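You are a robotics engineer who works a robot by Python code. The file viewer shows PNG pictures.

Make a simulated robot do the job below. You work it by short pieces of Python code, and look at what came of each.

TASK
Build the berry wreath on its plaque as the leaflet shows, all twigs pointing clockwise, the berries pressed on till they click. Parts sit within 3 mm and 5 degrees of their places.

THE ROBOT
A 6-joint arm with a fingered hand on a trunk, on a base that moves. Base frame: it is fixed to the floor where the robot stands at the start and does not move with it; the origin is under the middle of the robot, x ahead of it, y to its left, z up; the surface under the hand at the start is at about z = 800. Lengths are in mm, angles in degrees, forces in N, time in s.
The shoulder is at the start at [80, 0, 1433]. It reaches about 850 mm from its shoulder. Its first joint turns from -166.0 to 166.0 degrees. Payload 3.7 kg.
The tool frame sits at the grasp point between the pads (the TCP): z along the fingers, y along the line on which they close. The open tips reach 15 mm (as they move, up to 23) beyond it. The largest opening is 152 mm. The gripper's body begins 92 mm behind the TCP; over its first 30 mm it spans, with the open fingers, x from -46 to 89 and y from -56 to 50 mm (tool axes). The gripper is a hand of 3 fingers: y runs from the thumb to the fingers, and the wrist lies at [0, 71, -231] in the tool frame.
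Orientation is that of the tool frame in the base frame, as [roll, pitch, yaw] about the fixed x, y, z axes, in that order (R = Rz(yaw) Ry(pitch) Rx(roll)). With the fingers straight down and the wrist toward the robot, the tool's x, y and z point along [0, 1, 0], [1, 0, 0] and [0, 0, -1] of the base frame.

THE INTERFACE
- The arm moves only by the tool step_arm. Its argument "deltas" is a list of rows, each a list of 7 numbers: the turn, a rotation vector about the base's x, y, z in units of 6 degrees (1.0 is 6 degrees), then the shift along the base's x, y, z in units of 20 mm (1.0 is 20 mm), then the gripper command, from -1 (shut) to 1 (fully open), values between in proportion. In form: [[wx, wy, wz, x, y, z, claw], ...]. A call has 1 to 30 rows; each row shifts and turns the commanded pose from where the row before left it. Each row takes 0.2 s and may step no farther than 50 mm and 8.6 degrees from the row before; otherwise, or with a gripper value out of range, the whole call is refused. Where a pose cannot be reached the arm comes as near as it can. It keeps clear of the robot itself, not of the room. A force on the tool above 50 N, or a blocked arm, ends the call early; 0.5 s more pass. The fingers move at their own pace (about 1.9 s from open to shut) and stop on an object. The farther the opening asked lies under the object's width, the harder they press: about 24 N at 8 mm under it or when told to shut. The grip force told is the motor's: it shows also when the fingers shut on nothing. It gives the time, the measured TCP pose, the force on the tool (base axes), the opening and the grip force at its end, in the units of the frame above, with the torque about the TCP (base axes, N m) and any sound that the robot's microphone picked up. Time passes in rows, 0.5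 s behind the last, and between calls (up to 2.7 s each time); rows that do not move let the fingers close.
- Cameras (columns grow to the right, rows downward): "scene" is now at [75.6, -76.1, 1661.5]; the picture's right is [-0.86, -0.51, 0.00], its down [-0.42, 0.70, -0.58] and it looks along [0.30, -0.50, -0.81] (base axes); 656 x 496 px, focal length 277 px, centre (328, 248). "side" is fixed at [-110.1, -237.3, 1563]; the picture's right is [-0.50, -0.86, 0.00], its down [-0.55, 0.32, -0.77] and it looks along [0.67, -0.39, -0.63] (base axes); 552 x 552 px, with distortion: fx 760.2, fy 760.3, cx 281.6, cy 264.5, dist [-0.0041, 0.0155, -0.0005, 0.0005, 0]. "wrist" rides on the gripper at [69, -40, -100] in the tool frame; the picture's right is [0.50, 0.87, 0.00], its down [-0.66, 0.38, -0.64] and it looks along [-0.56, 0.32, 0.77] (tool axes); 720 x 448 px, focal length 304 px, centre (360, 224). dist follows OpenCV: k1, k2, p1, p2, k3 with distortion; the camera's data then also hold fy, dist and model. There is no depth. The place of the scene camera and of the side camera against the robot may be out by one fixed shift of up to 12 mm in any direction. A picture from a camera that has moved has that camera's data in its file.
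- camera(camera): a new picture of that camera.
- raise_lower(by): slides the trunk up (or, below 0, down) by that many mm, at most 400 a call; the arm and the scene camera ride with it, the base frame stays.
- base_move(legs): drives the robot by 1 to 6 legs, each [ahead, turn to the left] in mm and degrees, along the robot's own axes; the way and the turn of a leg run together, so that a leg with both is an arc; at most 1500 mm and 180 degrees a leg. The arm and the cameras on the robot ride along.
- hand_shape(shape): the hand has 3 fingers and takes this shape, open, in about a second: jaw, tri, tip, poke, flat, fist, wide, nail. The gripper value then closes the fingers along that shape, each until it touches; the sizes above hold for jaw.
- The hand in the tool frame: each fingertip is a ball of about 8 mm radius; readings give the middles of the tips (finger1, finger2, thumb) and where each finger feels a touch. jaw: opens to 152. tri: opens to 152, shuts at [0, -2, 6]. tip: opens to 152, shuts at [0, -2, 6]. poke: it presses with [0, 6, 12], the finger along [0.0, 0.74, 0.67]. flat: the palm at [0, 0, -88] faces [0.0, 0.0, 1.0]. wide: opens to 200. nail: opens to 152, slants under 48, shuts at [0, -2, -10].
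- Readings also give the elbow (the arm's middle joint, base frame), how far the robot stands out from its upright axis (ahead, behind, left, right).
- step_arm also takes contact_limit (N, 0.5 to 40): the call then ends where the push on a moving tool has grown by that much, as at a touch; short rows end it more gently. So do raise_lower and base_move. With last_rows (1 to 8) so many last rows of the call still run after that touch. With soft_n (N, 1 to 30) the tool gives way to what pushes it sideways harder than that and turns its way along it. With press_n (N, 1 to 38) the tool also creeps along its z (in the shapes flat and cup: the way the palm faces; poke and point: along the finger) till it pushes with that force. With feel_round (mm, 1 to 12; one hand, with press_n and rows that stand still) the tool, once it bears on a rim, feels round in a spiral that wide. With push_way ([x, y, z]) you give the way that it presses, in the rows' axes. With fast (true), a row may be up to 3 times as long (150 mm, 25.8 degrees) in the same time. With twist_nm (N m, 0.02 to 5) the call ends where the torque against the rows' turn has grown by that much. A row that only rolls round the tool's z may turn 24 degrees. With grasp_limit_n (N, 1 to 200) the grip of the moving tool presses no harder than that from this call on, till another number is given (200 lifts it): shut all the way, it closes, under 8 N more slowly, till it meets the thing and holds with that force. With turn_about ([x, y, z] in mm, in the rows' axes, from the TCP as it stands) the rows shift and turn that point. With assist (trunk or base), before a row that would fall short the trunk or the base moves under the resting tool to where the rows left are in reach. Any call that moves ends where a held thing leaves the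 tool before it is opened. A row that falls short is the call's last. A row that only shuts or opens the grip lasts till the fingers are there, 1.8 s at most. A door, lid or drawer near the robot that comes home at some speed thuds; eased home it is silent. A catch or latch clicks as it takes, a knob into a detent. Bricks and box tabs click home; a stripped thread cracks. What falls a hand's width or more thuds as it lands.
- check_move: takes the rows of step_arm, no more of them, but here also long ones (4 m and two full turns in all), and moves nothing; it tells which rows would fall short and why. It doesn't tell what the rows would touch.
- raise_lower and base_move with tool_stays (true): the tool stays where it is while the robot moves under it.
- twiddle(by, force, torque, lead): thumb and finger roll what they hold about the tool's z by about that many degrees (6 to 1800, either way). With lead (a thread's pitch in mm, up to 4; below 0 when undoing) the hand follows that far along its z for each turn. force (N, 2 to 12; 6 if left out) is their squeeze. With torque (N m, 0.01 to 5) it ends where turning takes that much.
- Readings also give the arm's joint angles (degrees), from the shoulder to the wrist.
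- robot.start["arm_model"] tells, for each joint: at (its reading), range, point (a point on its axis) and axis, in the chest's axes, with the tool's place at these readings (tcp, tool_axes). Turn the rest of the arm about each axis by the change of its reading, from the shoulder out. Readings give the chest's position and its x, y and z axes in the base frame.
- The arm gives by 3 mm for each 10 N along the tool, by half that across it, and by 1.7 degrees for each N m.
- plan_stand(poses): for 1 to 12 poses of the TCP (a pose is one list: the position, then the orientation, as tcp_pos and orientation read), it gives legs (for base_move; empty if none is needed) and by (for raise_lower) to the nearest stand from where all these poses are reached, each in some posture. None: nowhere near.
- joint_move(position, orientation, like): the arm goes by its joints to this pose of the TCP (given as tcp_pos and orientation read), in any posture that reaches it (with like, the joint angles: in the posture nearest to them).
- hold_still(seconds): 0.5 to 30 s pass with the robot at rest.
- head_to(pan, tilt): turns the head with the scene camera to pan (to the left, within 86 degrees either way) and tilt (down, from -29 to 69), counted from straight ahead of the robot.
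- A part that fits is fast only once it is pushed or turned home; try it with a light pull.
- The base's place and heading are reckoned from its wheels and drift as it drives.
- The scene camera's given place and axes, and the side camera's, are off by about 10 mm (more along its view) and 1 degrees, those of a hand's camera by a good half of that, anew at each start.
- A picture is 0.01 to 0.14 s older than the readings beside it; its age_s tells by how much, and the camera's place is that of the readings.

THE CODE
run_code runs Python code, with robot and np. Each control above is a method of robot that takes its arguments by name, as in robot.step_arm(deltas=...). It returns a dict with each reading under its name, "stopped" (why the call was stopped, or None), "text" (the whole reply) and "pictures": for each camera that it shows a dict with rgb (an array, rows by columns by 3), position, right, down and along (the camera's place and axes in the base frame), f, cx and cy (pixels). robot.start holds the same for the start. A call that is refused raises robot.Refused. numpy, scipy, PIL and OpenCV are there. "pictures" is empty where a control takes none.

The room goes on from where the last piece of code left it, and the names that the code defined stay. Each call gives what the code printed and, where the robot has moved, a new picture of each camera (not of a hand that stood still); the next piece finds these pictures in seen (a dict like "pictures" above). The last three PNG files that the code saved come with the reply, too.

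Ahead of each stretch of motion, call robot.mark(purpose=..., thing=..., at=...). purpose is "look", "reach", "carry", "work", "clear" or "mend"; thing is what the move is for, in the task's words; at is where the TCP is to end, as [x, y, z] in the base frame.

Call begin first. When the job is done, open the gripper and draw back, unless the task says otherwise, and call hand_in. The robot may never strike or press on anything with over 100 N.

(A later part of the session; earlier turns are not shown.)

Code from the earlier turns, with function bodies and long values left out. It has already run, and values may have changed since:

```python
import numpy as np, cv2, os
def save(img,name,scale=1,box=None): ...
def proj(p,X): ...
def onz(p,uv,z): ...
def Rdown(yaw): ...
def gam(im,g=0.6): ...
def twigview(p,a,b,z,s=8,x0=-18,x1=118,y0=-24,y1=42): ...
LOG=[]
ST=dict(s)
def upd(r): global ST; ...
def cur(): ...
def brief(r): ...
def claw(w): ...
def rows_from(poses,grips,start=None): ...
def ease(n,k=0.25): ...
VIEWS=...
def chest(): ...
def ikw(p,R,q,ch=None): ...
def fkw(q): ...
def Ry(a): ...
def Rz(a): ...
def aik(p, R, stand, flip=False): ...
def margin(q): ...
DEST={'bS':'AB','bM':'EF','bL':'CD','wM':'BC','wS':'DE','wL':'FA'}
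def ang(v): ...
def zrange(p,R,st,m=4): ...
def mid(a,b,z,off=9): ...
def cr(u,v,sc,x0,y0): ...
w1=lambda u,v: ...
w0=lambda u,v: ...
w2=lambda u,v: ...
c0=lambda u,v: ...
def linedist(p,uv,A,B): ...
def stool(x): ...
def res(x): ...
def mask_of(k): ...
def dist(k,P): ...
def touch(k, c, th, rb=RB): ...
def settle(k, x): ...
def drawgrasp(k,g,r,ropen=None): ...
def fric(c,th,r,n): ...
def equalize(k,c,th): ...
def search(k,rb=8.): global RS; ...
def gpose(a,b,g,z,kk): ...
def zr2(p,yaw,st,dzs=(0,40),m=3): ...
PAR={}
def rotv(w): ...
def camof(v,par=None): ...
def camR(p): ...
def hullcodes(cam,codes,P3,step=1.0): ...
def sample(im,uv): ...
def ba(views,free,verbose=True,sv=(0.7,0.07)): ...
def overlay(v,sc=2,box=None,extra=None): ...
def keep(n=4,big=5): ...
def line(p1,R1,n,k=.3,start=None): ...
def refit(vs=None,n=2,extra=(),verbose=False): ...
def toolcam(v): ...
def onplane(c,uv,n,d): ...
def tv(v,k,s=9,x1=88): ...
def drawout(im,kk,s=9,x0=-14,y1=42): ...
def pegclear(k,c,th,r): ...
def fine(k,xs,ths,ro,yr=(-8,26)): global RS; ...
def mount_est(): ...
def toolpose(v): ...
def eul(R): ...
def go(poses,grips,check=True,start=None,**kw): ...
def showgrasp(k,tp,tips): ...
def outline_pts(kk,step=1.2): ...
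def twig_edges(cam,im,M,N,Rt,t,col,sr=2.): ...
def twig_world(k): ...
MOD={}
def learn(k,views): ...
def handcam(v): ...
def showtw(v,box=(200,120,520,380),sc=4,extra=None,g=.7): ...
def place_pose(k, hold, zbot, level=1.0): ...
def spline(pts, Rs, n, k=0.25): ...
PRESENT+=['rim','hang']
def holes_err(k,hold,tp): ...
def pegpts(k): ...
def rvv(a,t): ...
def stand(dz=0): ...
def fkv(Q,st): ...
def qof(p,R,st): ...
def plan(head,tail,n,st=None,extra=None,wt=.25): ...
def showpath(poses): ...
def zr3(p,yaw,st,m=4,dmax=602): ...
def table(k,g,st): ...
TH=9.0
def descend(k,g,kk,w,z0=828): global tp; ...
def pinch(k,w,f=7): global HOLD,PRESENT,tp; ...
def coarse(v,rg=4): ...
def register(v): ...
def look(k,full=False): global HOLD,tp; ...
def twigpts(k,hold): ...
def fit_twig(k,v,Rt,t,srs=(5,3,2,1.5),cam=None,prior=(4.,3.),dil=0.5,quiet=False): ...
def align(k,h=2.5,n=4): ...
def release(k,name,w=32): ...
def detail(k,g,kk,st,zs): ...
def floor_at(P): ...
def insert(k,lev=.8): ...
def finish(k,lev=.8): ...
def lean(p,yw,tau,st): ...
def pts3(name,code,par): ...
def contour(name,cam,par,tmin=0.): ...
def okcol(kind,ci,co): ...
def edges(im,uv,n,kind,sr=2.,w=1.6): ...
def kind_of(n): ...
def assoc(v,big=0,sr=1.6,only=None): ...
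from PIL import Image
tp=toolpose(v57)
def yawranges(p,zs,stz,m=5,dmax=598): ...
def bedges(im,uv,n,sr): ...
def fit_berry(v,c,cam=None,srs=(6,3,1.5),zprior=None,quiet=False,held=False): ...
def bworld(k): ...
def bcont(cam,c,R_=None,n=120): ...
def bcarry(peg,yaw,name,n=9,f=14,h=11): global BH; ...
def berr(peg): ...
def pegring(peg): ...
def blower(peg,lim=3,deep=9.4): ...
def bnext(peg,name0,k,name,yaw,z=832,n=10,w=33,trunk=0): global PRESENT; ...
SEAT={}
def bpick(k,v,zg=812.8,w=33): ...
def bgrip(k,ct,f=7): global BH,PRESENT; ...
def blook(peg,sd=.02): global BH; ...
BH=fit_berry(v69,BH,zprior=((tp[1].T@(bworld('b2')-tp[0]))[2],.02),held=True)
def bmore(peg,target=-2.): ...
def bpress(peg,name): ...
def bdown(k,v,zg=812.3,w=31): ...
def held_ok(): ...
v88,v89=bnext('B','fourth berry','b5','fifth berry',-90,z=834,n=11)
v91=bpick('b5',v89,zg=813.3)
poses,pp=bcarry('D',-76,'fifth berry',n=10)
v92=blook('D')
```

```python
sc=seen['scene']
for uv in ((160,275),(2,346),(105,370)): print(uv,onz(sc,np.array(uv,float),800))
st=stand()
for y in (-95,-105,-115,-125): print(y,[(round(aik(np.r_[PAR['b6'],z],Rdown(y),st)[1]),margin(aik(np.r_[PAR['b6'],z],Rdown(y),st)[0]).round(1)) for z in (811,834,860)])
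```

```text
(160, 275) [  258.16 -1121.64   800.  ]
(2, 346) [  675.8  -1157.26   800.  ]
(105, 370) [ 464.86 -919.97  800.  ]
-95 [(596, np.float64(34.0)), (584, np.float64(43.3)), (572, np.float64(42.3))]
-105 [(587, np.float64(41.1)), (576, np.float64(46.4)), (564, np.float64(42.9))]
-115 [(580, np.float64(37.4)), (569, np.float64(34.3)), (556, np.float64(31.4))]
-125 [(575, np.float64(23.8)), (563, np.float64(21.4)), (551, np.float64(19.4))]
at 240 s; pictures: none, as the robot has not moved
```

```python
v96,v97=bnext('D','fifth berry','b6','sixth berry',-103,z=834,n=11)
Image.fromarray(showtw(v96,box=(260,130,460,310),sc=4,extra=pegring('D'))).save('tw.png')
```

```text
rows 17 max turn 3.2 step 38.7 tilt nan length 429 q min [-43.94  -4.7   49.84  23.27 -92.55 123.31] max [ -6.33  39.3  124.69  32.51 -64.26 148.17] clear 0.8 ymax -451 xmax 560 elbow 1002
    [ 476. -505.  856.] [180.  -0. -76.]
    [ 476. -505.  881.] [180.  -0. -76.]
    [ 478. -548.  890.] [179.  -0. -81.]
    [ 481. -617.  888.] [177.   0. -87.]
    [ 483. -693.  883.] [177.   1. -92.]
    [ 482. -769.  878.] [178.   1. -97.]
    [ 480. -835.  871.] [ 179.    1. -101.]
    [ 478. -875.  856.] [ 180.   -0. -103.]
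    [ 478. -875.  834.] [ 180.    0. -103.]
    [ 478. -875.  834.] [ 180.    0. -103.]
{'stopped': None, 'time_s': 241.3, 'tcp_pos': [476.6, -504.5, 850.2], 'orientation': [179.9, -0.4, -76.0], 'wrist_force': [-0.1, -0.2, -0.4], 'moment': [-0.01, -0.02, -0.01], 'grip_width': 31.8, 'grasp_force': 0.0, 'fingertips': [[20.8, 12.1, -10.0], [-20.7, 12.4, -11.1], [0.2, -24.8, -9.5]], 'joint angles': [-43.9, -4.6, 0.0, 119.6, 23.6, -82.3, 145.2]}
   mean force: [-0.44, 0.15, -0.44] | joints allow a turn about the tool's z of: [20.0, -50.0] | chest position: [140.6, -340.3, 1345.4]
96 wrist 2 rms 0.20 [ 0.09  0.71  0.16 -0.03 -0.01  0.02]
tool [ 475.87 -505.04  850.95] [-179.97   -0.25  -75.85] ['rim', 'txt']
berry [ 477.2  -506.01  857.79] n 93 med px 0.24 sd [0.1  0.11 0.16]
seated [  0.93  -1.07 857.79]
{'stopped': None, 'time_s': 245.2, 'tcp_pos': [477.6, -874.7, 835.4], 'orientation': [179.9, 0.0, -103.2], 'wrist_force': [-0.5, 0.4, 0.0], 'moment': [0.02, -0.02, -0.01], 'grip_width': 32.0, 'grasp_force': 0.1, 'fingertips': [[20.8, 12.1, -10.0], [-20.7, 12.4, -11.1], [0.2, -24.8, -9.5]], 'joint angles': [-6.3, 39.3, 0.0, 50.1, 32.4, -64.4, 123.5]}
   joints allow a turn about the tool's z of: [30.0, -30.0] | chest position: [140.6, -340.5, 1345.4]
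97 wrist 2 rms 0.21 [ 0.17 -0.27 -0.02 -0.02  0.01 -0.03]
tool [ 477.66 -875.68  834.71] [-179.99    0.   -103.04] ['b6', 'rim']
at 245 s; pictures: scene, wrist, side, tw.png
```

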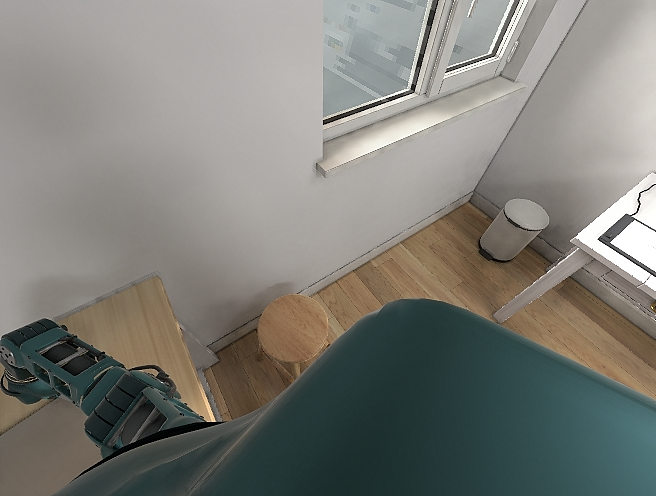

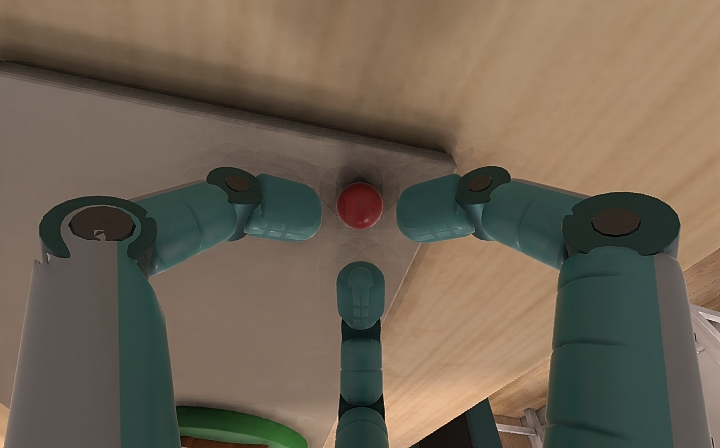

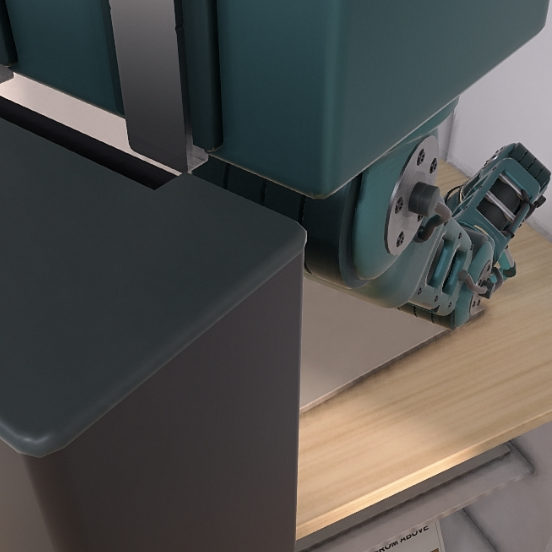

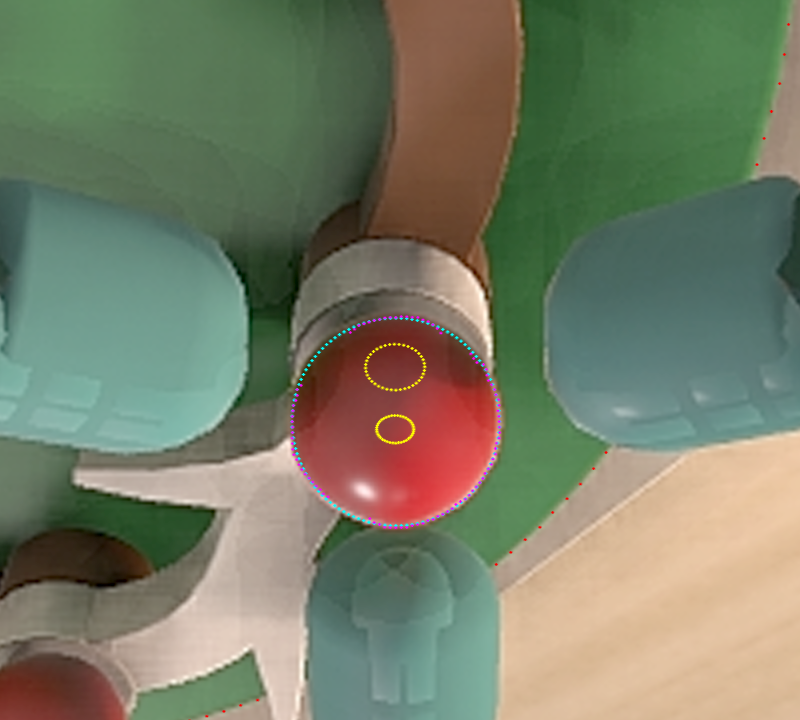

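```python
v99=bpick('b6',v97,zg=812.9)
Image.fromarray(showtw(v99,box=(260,130,460,310),sc=4)).save('tw0.png')
print(held_ok(),fit_berry(VIEWS[-2],BH))
poses,pp=bcarry('C',-80,'sixth berry',n=10);showpath(poses)
```

```text
berry [ 477.58 -875.26  819.7 ] n 110 med px 0.21 sd [0.03 0.04 0.01]
{'stopped': None, 'time_s': 246.4, 'tcp_pos': [477.0, -874.4, 811.4], 'orientation': [179.9, 0.1, -103.2], 'wrist_force': [0.1, -1.1, -1.1], 'moment': [0.06, 0.03, -0.01], 'grip_width': 32.0, 'grasp_force': 0.1, 'fingertips': [[20.8, 12.1, -10.0], [-20.7, 12.4, -11.1], [0.2, -24.8, -9.5]], 'joint angles': [-6.3, 40.6, 0.0, 42.6, 34.2, -59.3, 119.7]}
   joints allow a turn about the tool's z of: [30.0, -20.0] | chest position: [140.6, -340.4, 1345.4]
98 wrist 1 rms 0.31 [ 0.39  0.19  0.81  0.04  0.01 -0.02]
tool [ 476.87 -875.27  812.46] [ 179.88    0.04 -103.1 ] ['rim']
berry [ 0.71 -0.09 -7.24] n 84 med px 0.18 sd [0.03 0.03 0.01]
{'stopped': None, 'time_s': 248.0, 'tcp_pos': [477.0, -874.5, 811.4], 'orientation': [180.0, 0.1, -103.2], 'wrist_force': [0.2, 0.3, -0.6], 'moment': [0.0, 0.0, 0.02], 'grip_width': 17.1, 'grasp_force': 4.7, 'fingertips': [[13.4, 9.0, -11.1], [-13.3, 8.2, -9.6], [-0.2, -17.2, -9.8]], 'joint angles': [-6.3, 40.7, 0.0, 42.5, 34.2, -59.2, 119.7]}
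   mean force: [-0.15, -0.14, 0.09] | touch: [[8.6, 4.4, -10.3], [-7.0, 3.8, -7.9], [-0.3, -10.8, -8.9]] | joints allow a turn about the tool's z of: [30.0, -20.0] | chest position: [140.5, -340.3, 1345.4]
99 wrist 1 rms 0.34 [ 0.32  0.16  0.7   0.03  0.01 -0.02]
tool [ 476.84 -875.39  812.42] [ 179.9     0.04 -103.11] ['rim']
berry [ 0.81 -0.11 -7.28] n 40 med px 0.31 sd [0.05 0.07 0.02]
berry [ 0.35  0.1  -6.73] n 87 med px 0.14 sd [0.11 0.06 0.14]
True [ 0.35  0.1  -6.73]
rows 16 max turn 2.6 step 38.9 tilt nan length 402 q min [-44.09  12.03  42.31  21.25 -88.01 119.62] max [ -6.29  40.72 105.3   34.21 -59.19 150.17] clear -2.5 ymax -490 xmax 640 elbow 1019
    [ 477. -875.  818.] [ 180.    0. -103.]
    [ 477. -875.  846.] [ 180.    0. -103.]
    [ 492. -837.  879.] [ 179.    2. -100.]
    [ 512. -772.  889.] [177.   2. -96.]
    [ 532. -697.  891.] [177.   2. -91.]
    [ 550. -624.  891.] [178.   1. -86.]
    [ 563. -564.  887.] [179.   0. -81.]
    [ 566. -548.  873.] [-180.   -0.  -80.]
    [ 566. -548.  869.] [-180.   -0.  -80.]
at 248 s; pictures: scene, wrist, side, tw0.png
```

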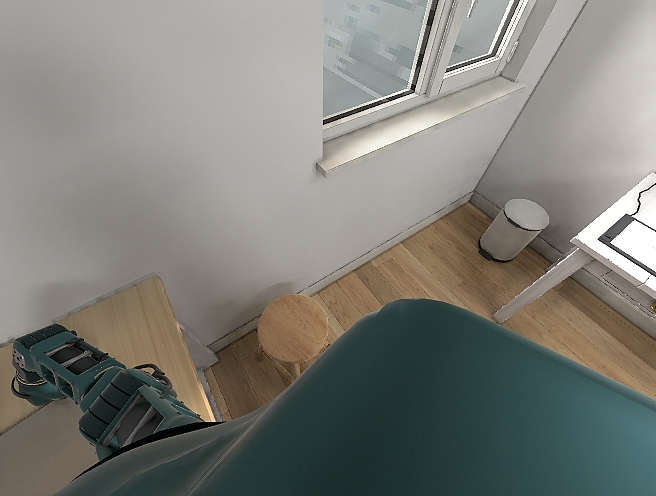

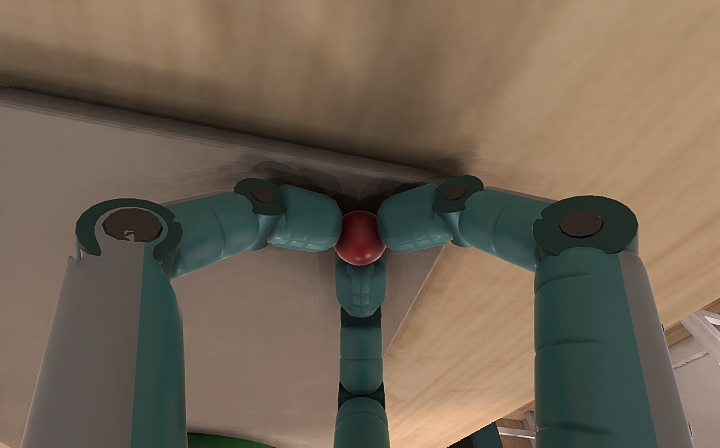

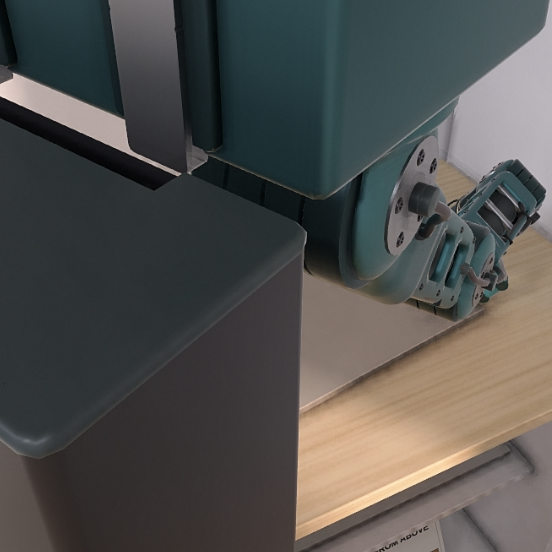

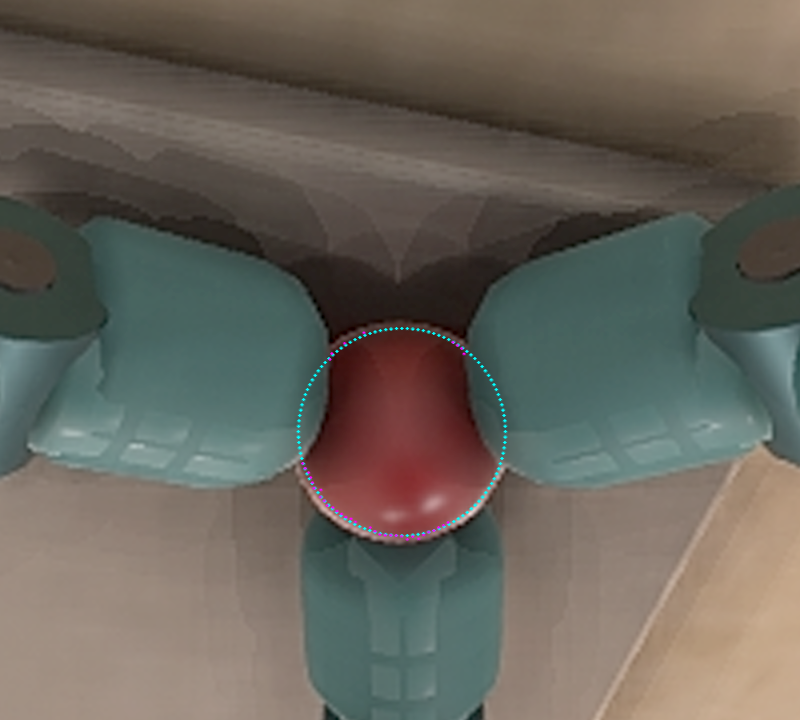

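```python
BH[2]=-7.0
robot.mark(purpose='carry',thing='sixth berry',at=[float(pp[0]),float(pp[1]),849])
r=go(poses,-1,start=tp,grasp_limit_n=14)
v100=blook('C')
Image.fromarray(showtw(v100,box=(260,130,460,310),sc=5,extra=pegring('C'))).save('tw.png')
```

```text
{'stopped': None, 'time_s': 251.7, 'tcp_pos': [565.9, -546.5, 868.6], 'orientation': [179.8, 0.3, -80.2], 'wrist_force': [0.2, 0.2, 0.0], 'moment': [0.02, -0.02, -0.04], 'grip_width': 16.1, 'grasp_force': 10.0, 'fingertips': [[13.4, 9.0, -11.1], [-12.1, 7.1, -10.6], [0.3, -15.5, -9.8]], 'joint angles': [-44.2, 12.2, 0.0, 103.2, 21.3, -81.4, 149.7]}
   touch: [[8.3, 4.3, -10.1], [-7.7, 4.0, -9.4], [-0.1, -11.0, -10.2]] | joints allow a turn about the tool's z of: [20.0, -70.0] | chest position: [140.7, -340.1, 1345.4]
100 wrist 3 rms 0.32 [ 0.85 -0.71 -1.29 -0.05 -0.01 -0.08]
tool [ 565.8  -546.85  868.89] [179.78   0.26 -80.39] ['rim', 'hang', 'txt']
berry [ 0.8  -0.3  -7.01] n 63 med px 0.34 sd [0.06 0.04 0.02]
berry-peg dx,dy, bottom over tip [ 0.16  0.92 10.85] centre z 875.89
at 252 s; pictures: scene, wrist, side, tw.png
```

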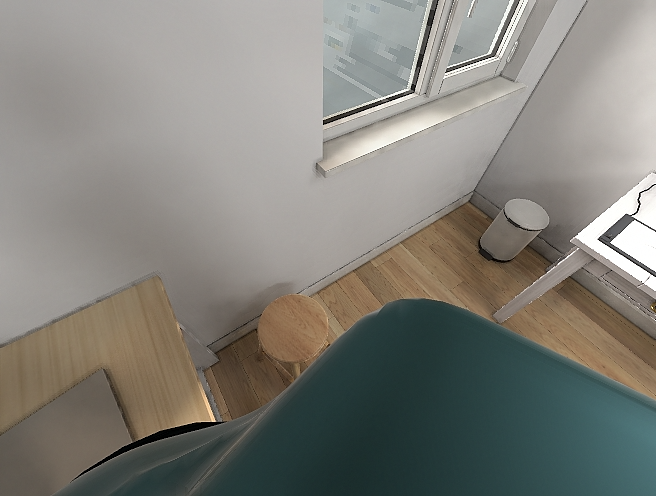

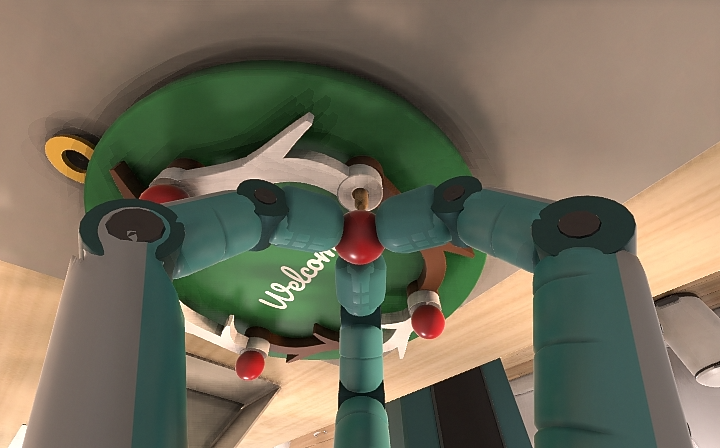

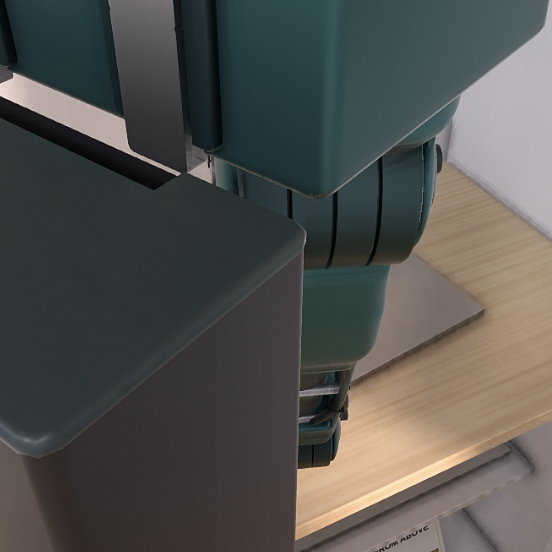

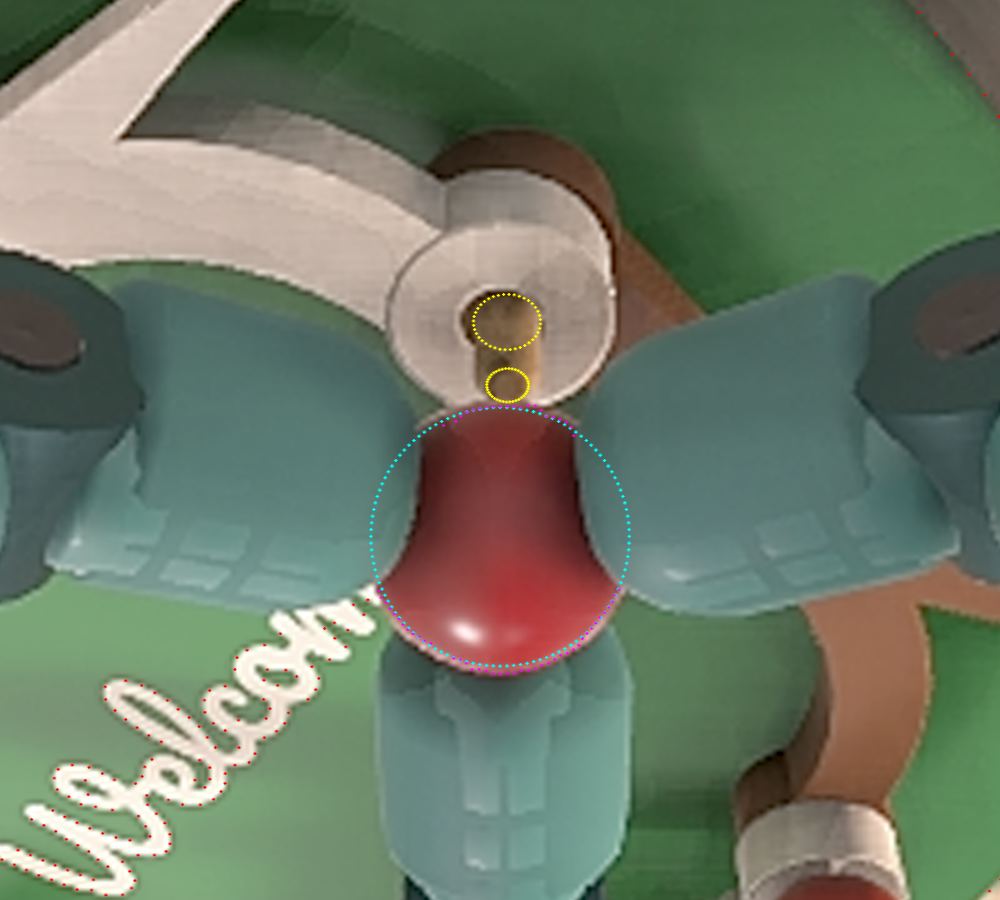

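```python
v101=blower('C')
if 'snap' in ST['text']: v102=bpress('C','sixth berry')
```

```text
berry-peg dx,dy, bottom over tip [ 0.16  0.92 10.85] centre z 875.89
{'stopped': None, 'time_s': 254.0, 'tcp_pos': [566.2, -547.7, 849.7], 'orientation': [-179.9, -0.1, -80.3], 'wrist_force': [-1.1, 1.5, 0.4], 'moment': [-0.01, -0.03, -0.05], 'grip_width': 16.5, 'grasp_force': 12.2, 'fingertips': [[13.4, 9.0, -11.1], [-12.5, 6.9, -11.0], [0.1, -16.8, -11.1]], 'joint angles': [-44.1, 11.1, 0.0, 100.1, 21.5, -77.2, 147.9]}
   touch: [[9.7, 4.5, -9.5], [-8.0, 4.7, -9.5], [-1.0, -10.6, -10.0]] | joints allow a turn about the tool's z of: [20.0, -70.0] | chest position: [140.4, -339.1, 1346.3]
101 wrist 3 rms 0.33 [-0.78  0.3   0.26 -0.01 -0.02 -0.01]
tool [ 565.74 -547.72  849.44] [-179.87   -0.11  -80.34] ['rim', 'hang', 'txt']
berry [ 0.43 -0.21 -7.01] n 59 med px 0.24 sd [0.05 0.04 0.02]
berry-peg dx,dy, bottom over tip [-0.1   0.43 -8.59] centre z 856.45
at 254 s; pictures: scene, wrist, side
```

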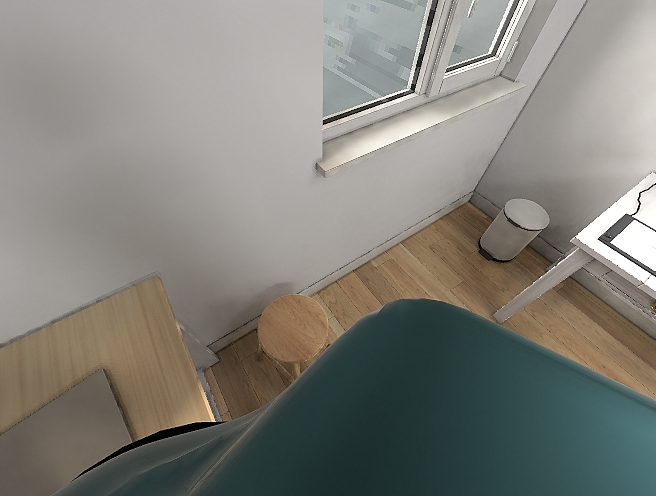

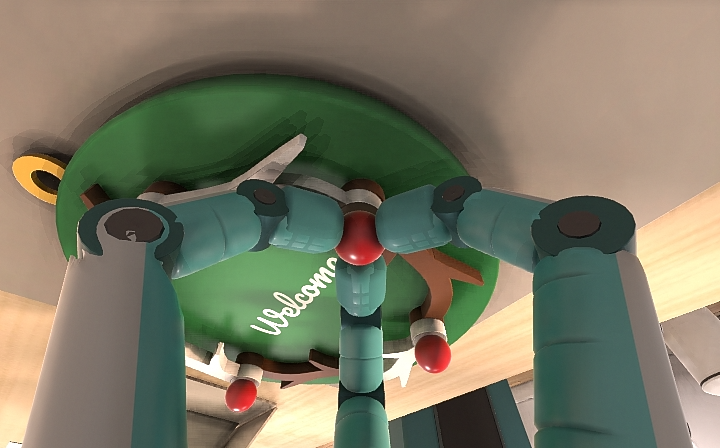

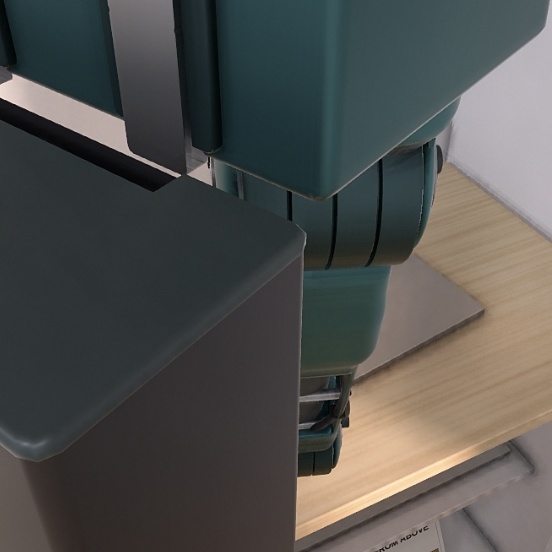

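```python
robot.mark(purpose='work',thing='sixth berry',at=[float(tp[0][0]),float(tp[0][1]),848])
r=upd(robot.step_arm(deltas=[[0,0,0,-.2/20,.25/20,-1.6/20,-1],[0,0,0,0,0,-1.4/20,-1],[0,0,0,0,0,0,-1],[0,0,0,0,0,0,-1]]));brief(r)
v102=blook('C')
```

```text
{'stopped': None, 'time_s': 255.3, 'tcp_pos': [566.6, -549.3, 847.4], 'orientation': [-179.8, -0.1, -80.3], 'wrist_force': [-1.8, 0.6, 3.2], 'moment': [0.03, -0.03, 0.01], 'grip_width': 16.1, 'grasp_force': 14.3, 'fingertips': [[13.4, 9.0, -11.1], [-12.5, 6.9, -11.0], [0.1, -16.8, -11.1]], 'joint angles': [-44.1, 10.9, 0.0, 100.0, 21.5, -76.8, 147.7]}
   mean force: [-1.93, 1.07, 3.14] | touch: [[9.0, 5.3, -10.5], [-8.0, 3.3, -9.5], [-0.3, -11.4, -10.1]] | joints allow a turn about the tool's z of: [20.0, -70.0] | chest position: [140.3, -339.1, 1346.3] | heard: snap
102 wrist 3 rms 0.39 [ 0.45 -0.3  -0.35 -0.06 -0.03 -0.04]
tool [ 565.43 -547.48  847.86] [-179.74   -0.17  -80.35] ['rim', 'hang', 'txt']
berry [ 0.11  0.1  -7.01] n 56 med px 0.23 sd [0.05 0.04 0.02]
berry-peg dx,dy, bottom over tip [ -0.78   0.94 -10.17] centre z 854.87
at 255 s; pictures: scene, wrist, side
```

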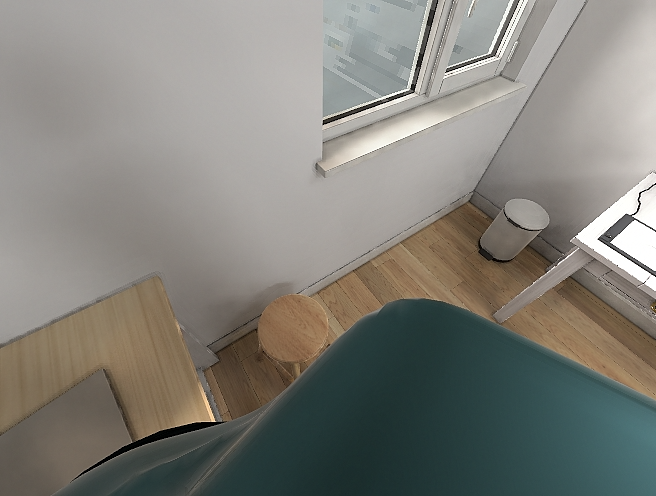

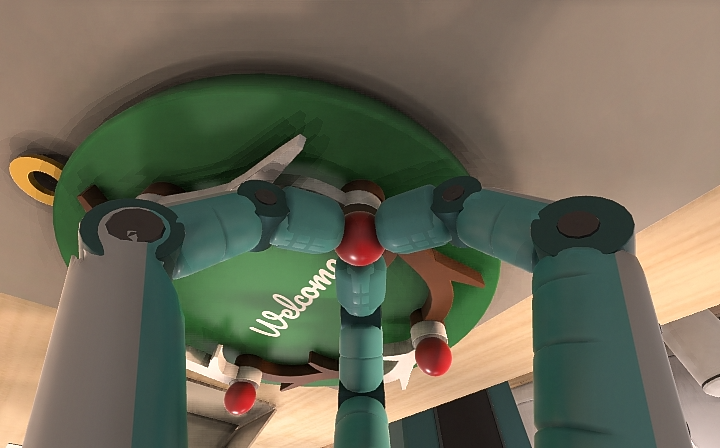

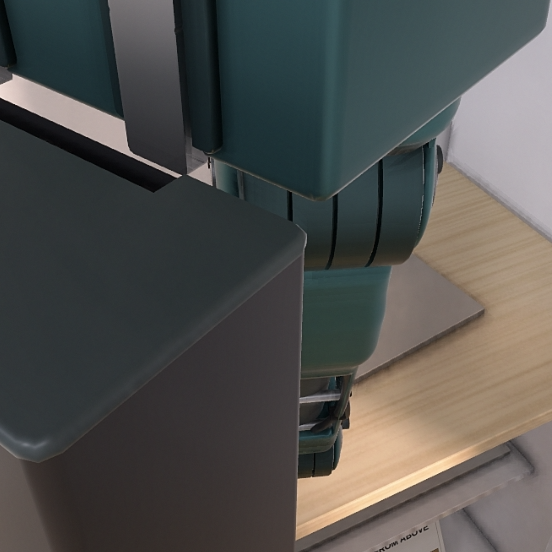

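```python
F=np.array(ST['mean force']);up=(F[2]+2)/1.7;lat=np.clip(F[:2]*.22,-.6,.6)
r=upd(robot.step_arm(deltas=[[0,0,0,d*lat[0]/20,d*lat[1]/20,d*up/20,-1] for d in (.45,.37,.18,0,0,0)]));brief(r)
v103=blook('C')
```

```text
{'stopped': None, 'time_s': 257.0, 'tcp_pos': [565.5, -546.6, 847.8], 'orientation': [-179.9, 0.0, -80.3], 'wrist_force': [-1.0, -0.2, -1.8], 'moment': [0.05, -0.01, -0.01], 'grip_width': 16.2, 'grasp_force': 9.7, 'fingertips': [[13.4, 9.0, -11.1], [-12.6, 7.1, -10.2], [0.1, -16.8, -11.1]], 'joint angles': [-44.1, 10.9, 0.0, 100.3, 21.5, -77.1, 147.9]}
   mean force: [-0.31, 0.1, -1.26] | touch: [[9.2, 4.9, -10.1], [-7.0, 4.0, -9.0], [-0.4, -11.0, -9.6]] | joints allow a turn about the tool's z of: [20.0, -70.0] | chest position: [141.2, -340.1, 1346.6]
103 wrist 3 rms 0.35 [-0.51 -0.48 -0.43 -0.03 -0.08 -0.01]
tool [ 565.23 -547.41  848.73] [-179.88   -0.12  -80.36] ['rim', 'hang', 'txt']
berry [ 0.77 -0.54 -7.01] n 60 med px 0.22 sd [0.04 0.04 0.02]
berry-peg dx,dy, bottom over tip [-0.23  0.47 -9.3 ] centre z 855.74
at 257 s; pictures: scene, wrist, side
```

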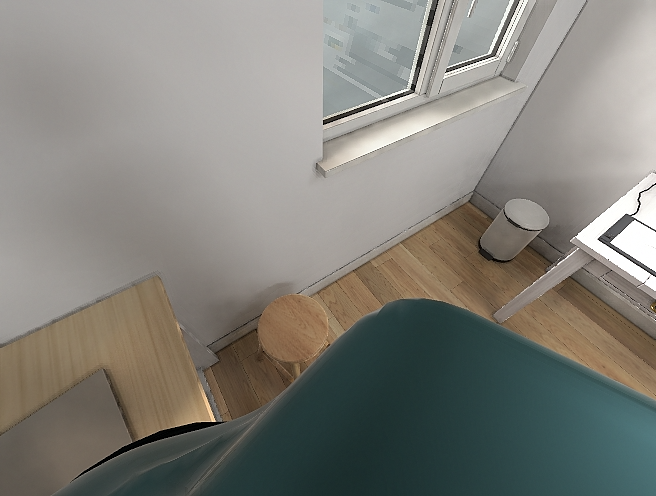

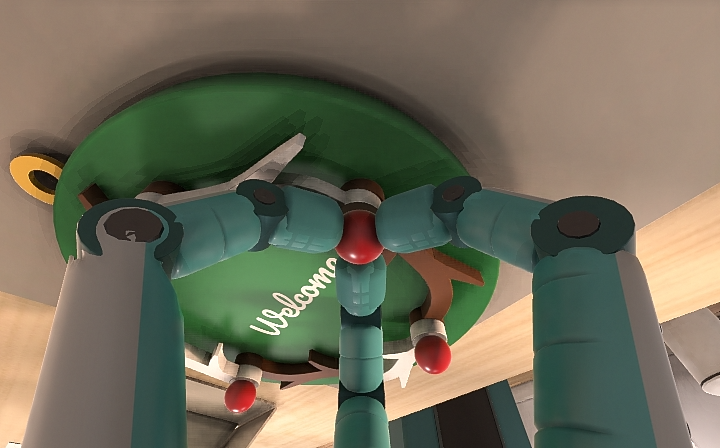

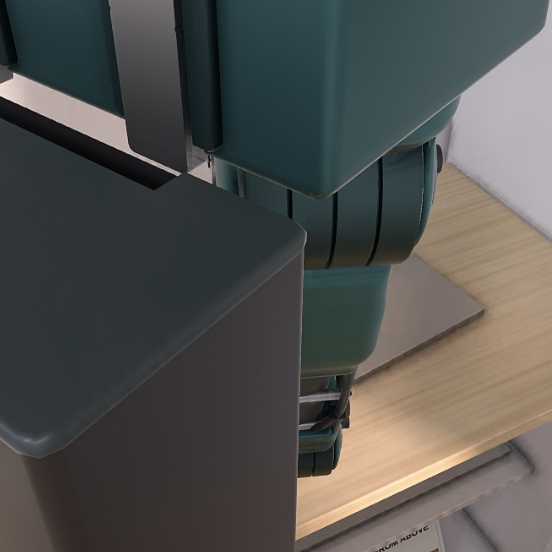

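```python
st=stand();p0=tp[0].copy();R0=tp[1]
zs=[6,17,33,54,78,101,120,132,137]
poses=[(p0+np.array([12,-4,0])*np.clip((z-30)/107,0,1)+[0,0,z],R0) for z in zs]
grips=[claw(33),claw(33),claw(36),claw(55),claw(80),claw(105),claw(130),1,1]
print(aik(*poses[-1],st));t=robot.check_move(deltas=rows_from(poses,grips,tp))['text'];print(t)
assert t.startswith('every row')
robot.mark(purpose='clear',thing='sixth berry',at=[float(x) for x in poses[-1][0]])
r=upd(robot.step_arm(deltas=[[0,0,0,0,0,0,claw(33)]]));brief(r)
PRESENT=[x for x in PRESENT if x!='pC']
v104=look(None);SEAT['C']=fit_berry(v104,np.r_[PAR['pC'],856.5],cam=camof(v104))
r=go(poses,grips,start=tp)
v105=look(None)
save(gam(v105['pic']['rgb'],.8),'final.png',3,(150,0,570,380))
```

```text
(array([ -44.3 ,   22.95,    0.  ,  114.79,   21.23, -101.76,  157.63]), np.float64(389.7612711606848), array([ 322.37, -481.09, 1046.05]))
every row is in reach
fingertips at the last pose, as now bent (base frame): [[572.0, -567.0, 997.0], [568.0, -541.0, 996.0], [593.0, -549.0, 997.0]]
{'stopped': None, 'time_s': 258.3, 'tcp_pos': [565.7, -546.6, 848.2], 'orientation': [-179.9, -0.1, -80.3], 'wrist_force': [0.0, 0.5, 0.9], 'moment': [0.01, 0.01, 0.02], 'grip_width': 31.7, 'grasp_force': 0.0, 'fingertips': [[21.1, 11.9, -10.7], [-21.1, 11.9, -10.3], [0.2, -24.0, -10.4]], 'joint angles': [-44.1, 11.0, 0.0, 100.3, 21.5, -77.2, 147.9]}
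   mean force: [0.03, -0.02, -0.15] | joints allow a turn about the tool's z of: [20.0, -70.0] | chest position: [141.2, -340.1, 1346.6]
104 wrist 3 rms 0.29 [-0.49 -0.5  -0.46 -0.03 -0.07 -0.02]
tool [ 565.46 -547.37  849.15] [-179.88   -0.14  -80.36] ['rim', 'hang', 'txt']
berry [ 566.17 -548.65  856.73] n 95 med px 0.36 sd [0.11 0.14 0.2 ]
{'stopped': None, 'time_s': 260.6, 'tcp_pos': [576.1, -552.7, 984.6], 'orientation': [-179.8, -0.1, -80.3], 'wrist_force': [0.4, 0.0, -0.5], 'moment': [0.02, 0.0, 0.01], 'grip_width': 110.6, 'grasp_force': 0.1, 'fingertips': [[56.9, 33.2, 6.1], [-57.4, 33.3, 6.8], [-0.7, -65.4, 6.0]], 'joint angles': [-44.1, 23.1, 0.0, 114.6, 21.4, -101.8, 157.5]}
   joints allow a turn about the tool's z of: [10.0, -40.0] | chest position: [141.3, -340.1, 1346.6]
105 wrist 1 rms 0.19 [-0.57  0.97 -0.37  0.    0.01  0.  ]
tool [ 577.02 -552.87  984.91] [-179.88   -0.01  -80.35] ['rim']
at 261 s; pictures: scene, wrist, side, final.png
```

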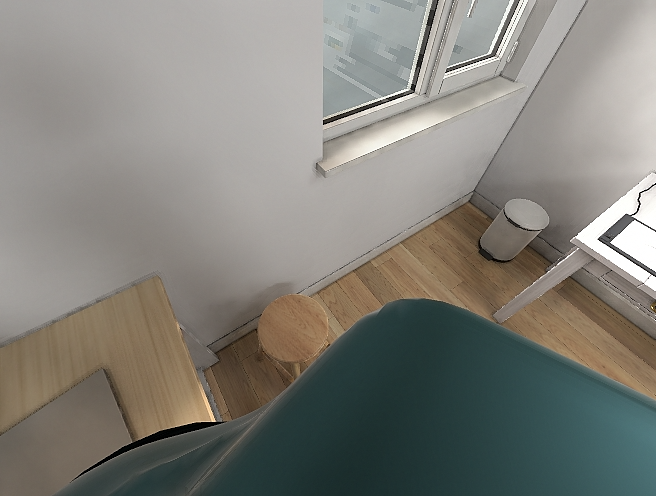

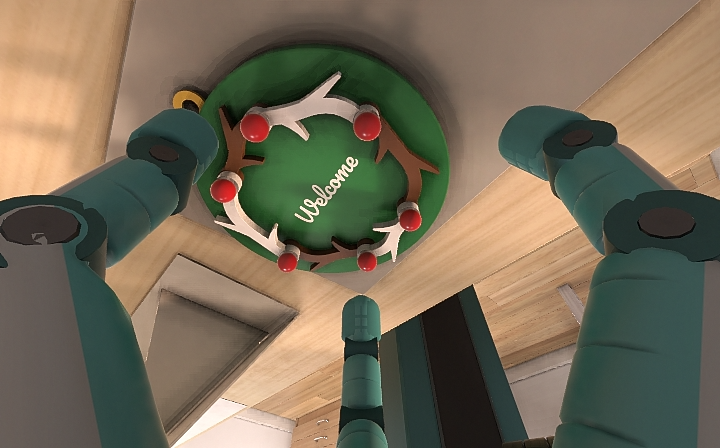

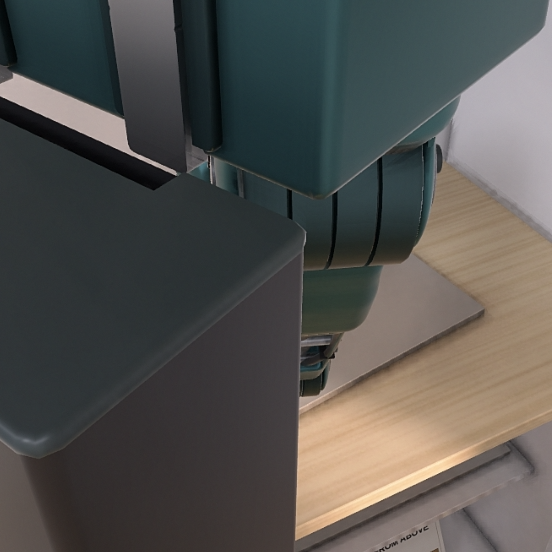

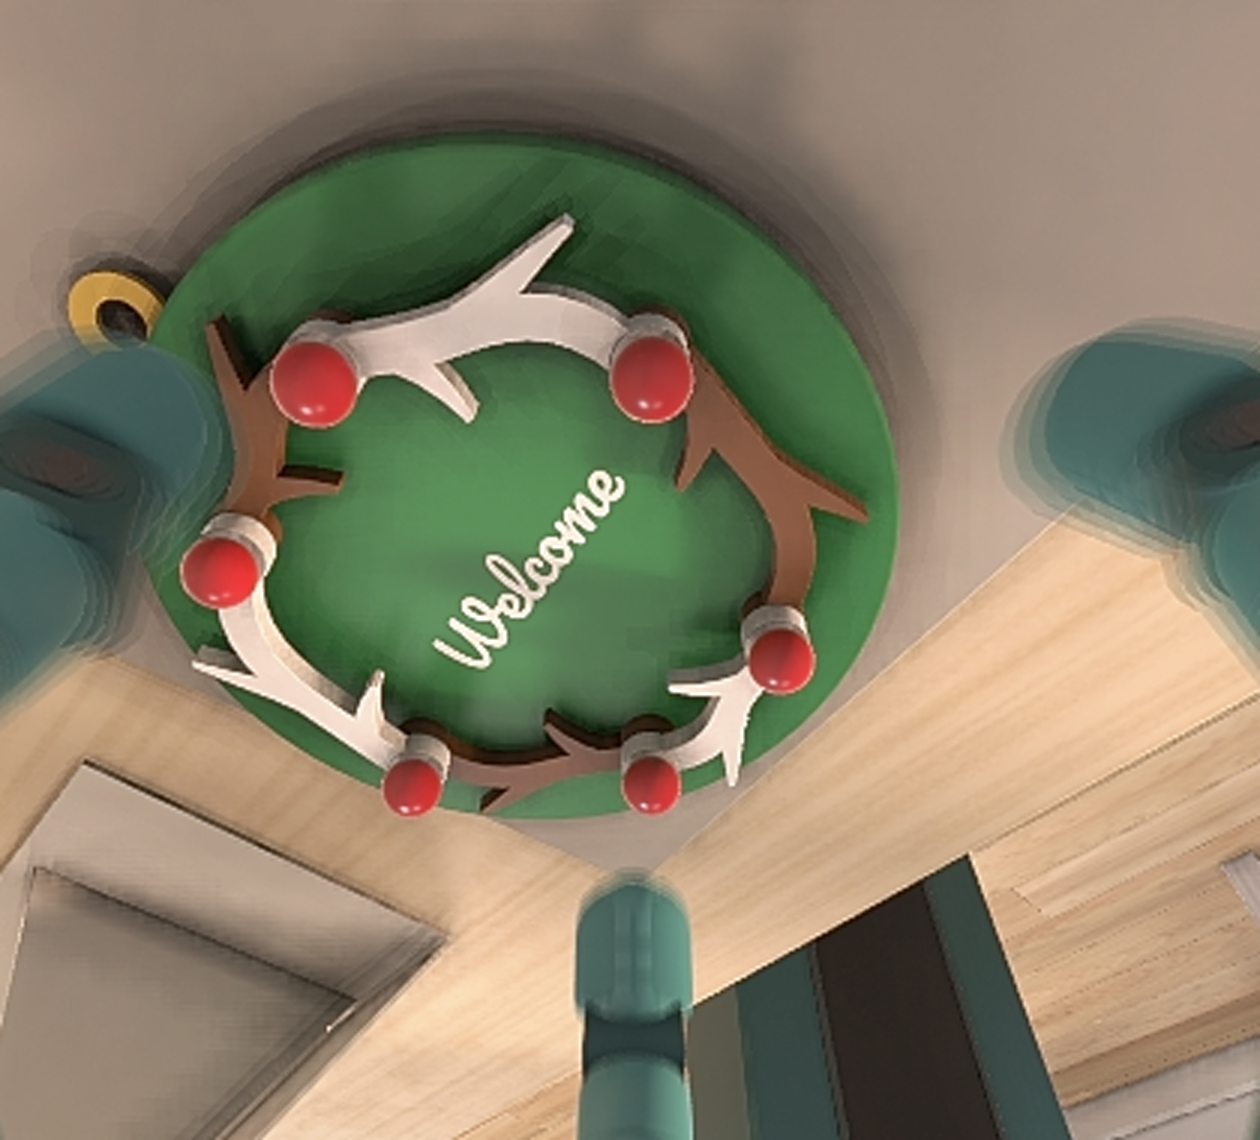

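```python
v106=look(None);cam=camof(v106)
for g_ in 'ABCDEF':
    c=fit_berry(v106,np.r_[PAR['p'+g_],856.2],cam=cam,quiet=True,srs=(3,1.5));o=cam['position'];d=(c-o)/np.linalg.norm(c-o)
    t_=((PAR['p'+g_]-o[:2])@d[:2])/(d[:2]@d[:2]);q=o+t_*d;print('berry',g_,'off axis %.2f'%np.linalg.norm(q[:2]-PAR['p'+g_]),'centre z %.2f'%q[2])
im=gam(cv2.resize(v106['pic']['rgb'],None,fx=4,fy=4,interpolation=cv2.INTER_CUBIC),.8)
for k in ('bS','bL','bM','wM','wS','wL'):
    a,b=PAR['p'+DEST[k][0]],PAR['p'+DEST[k][1]];Rn=Rz(ang(b-a));tn=np.r_[a,PAR['z0'][0]+TH*(1 if k[0]=='b' else 2)]
    M,N,h=MOD[k]
    for p in proj(cam,np.c_[M[~h],np.zeros((~h).sum())]@Rn.T+tn): cv2.circle(im,tuple(int(x) for x in np.round(((p+.5)*4-.5)*16)),14,(0,255,255),-1,cv2.LINE_AA,4)
Image.fromarray(im[30*4:290*4,170*4:470*4]).save('final.png')
print([ (l.get('time_s'),[x for x in l['text'].split('\n') if x.startswith('heard')]) for l in LOG if 'heard' in l.get('text','')])
import glob,os;print(sorted(glob.glob('*.png'),key=os.path.getmtime))
```

```text
106 wrist 2 rms 0.27 [-0.55  1.02 -0.14 -0.01  0.02 -0.01]
tool [ 577.   -552.9   984.96] [-179.91   -0.    -80.36] ['rim', 'hang']
berry A off axis 0.10 centre z 855.61
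berry B off axis 0.12 centre z 855.88
berry C off axis 0.19 centre z 855.90
berry D off axis 0.01 centre z 856.16
berry E off axis 0.07 centre z 855.95
berry F off axis 0.34 centre z 855.91
[(163.3, ['heard: snap']), (183.3, ['heard: snap']), (200.6, ['heard: snap']), (218.4, ['heard: snap']), (235.7, ['heard: snap']), (255.3, ['heard: snap'])]
['c.png', 'b.png', 'a.png', 'f.png', 'ov.png', 'tw0.png', 'tw.png', 'final.png']
at 261 s; pictures: final.png
```

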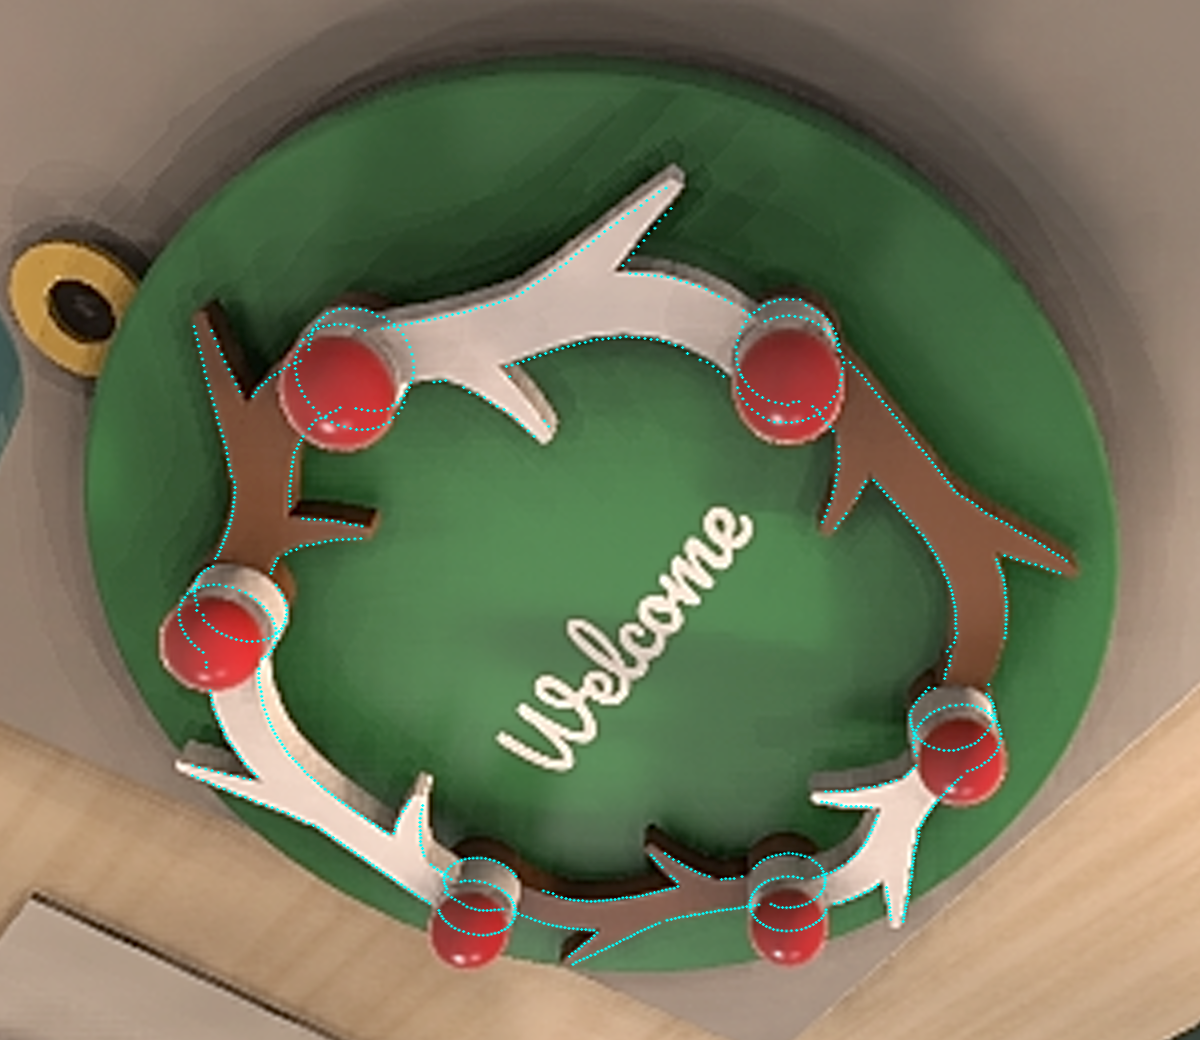

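Request:
hand_in()

```text
Handed in.
```

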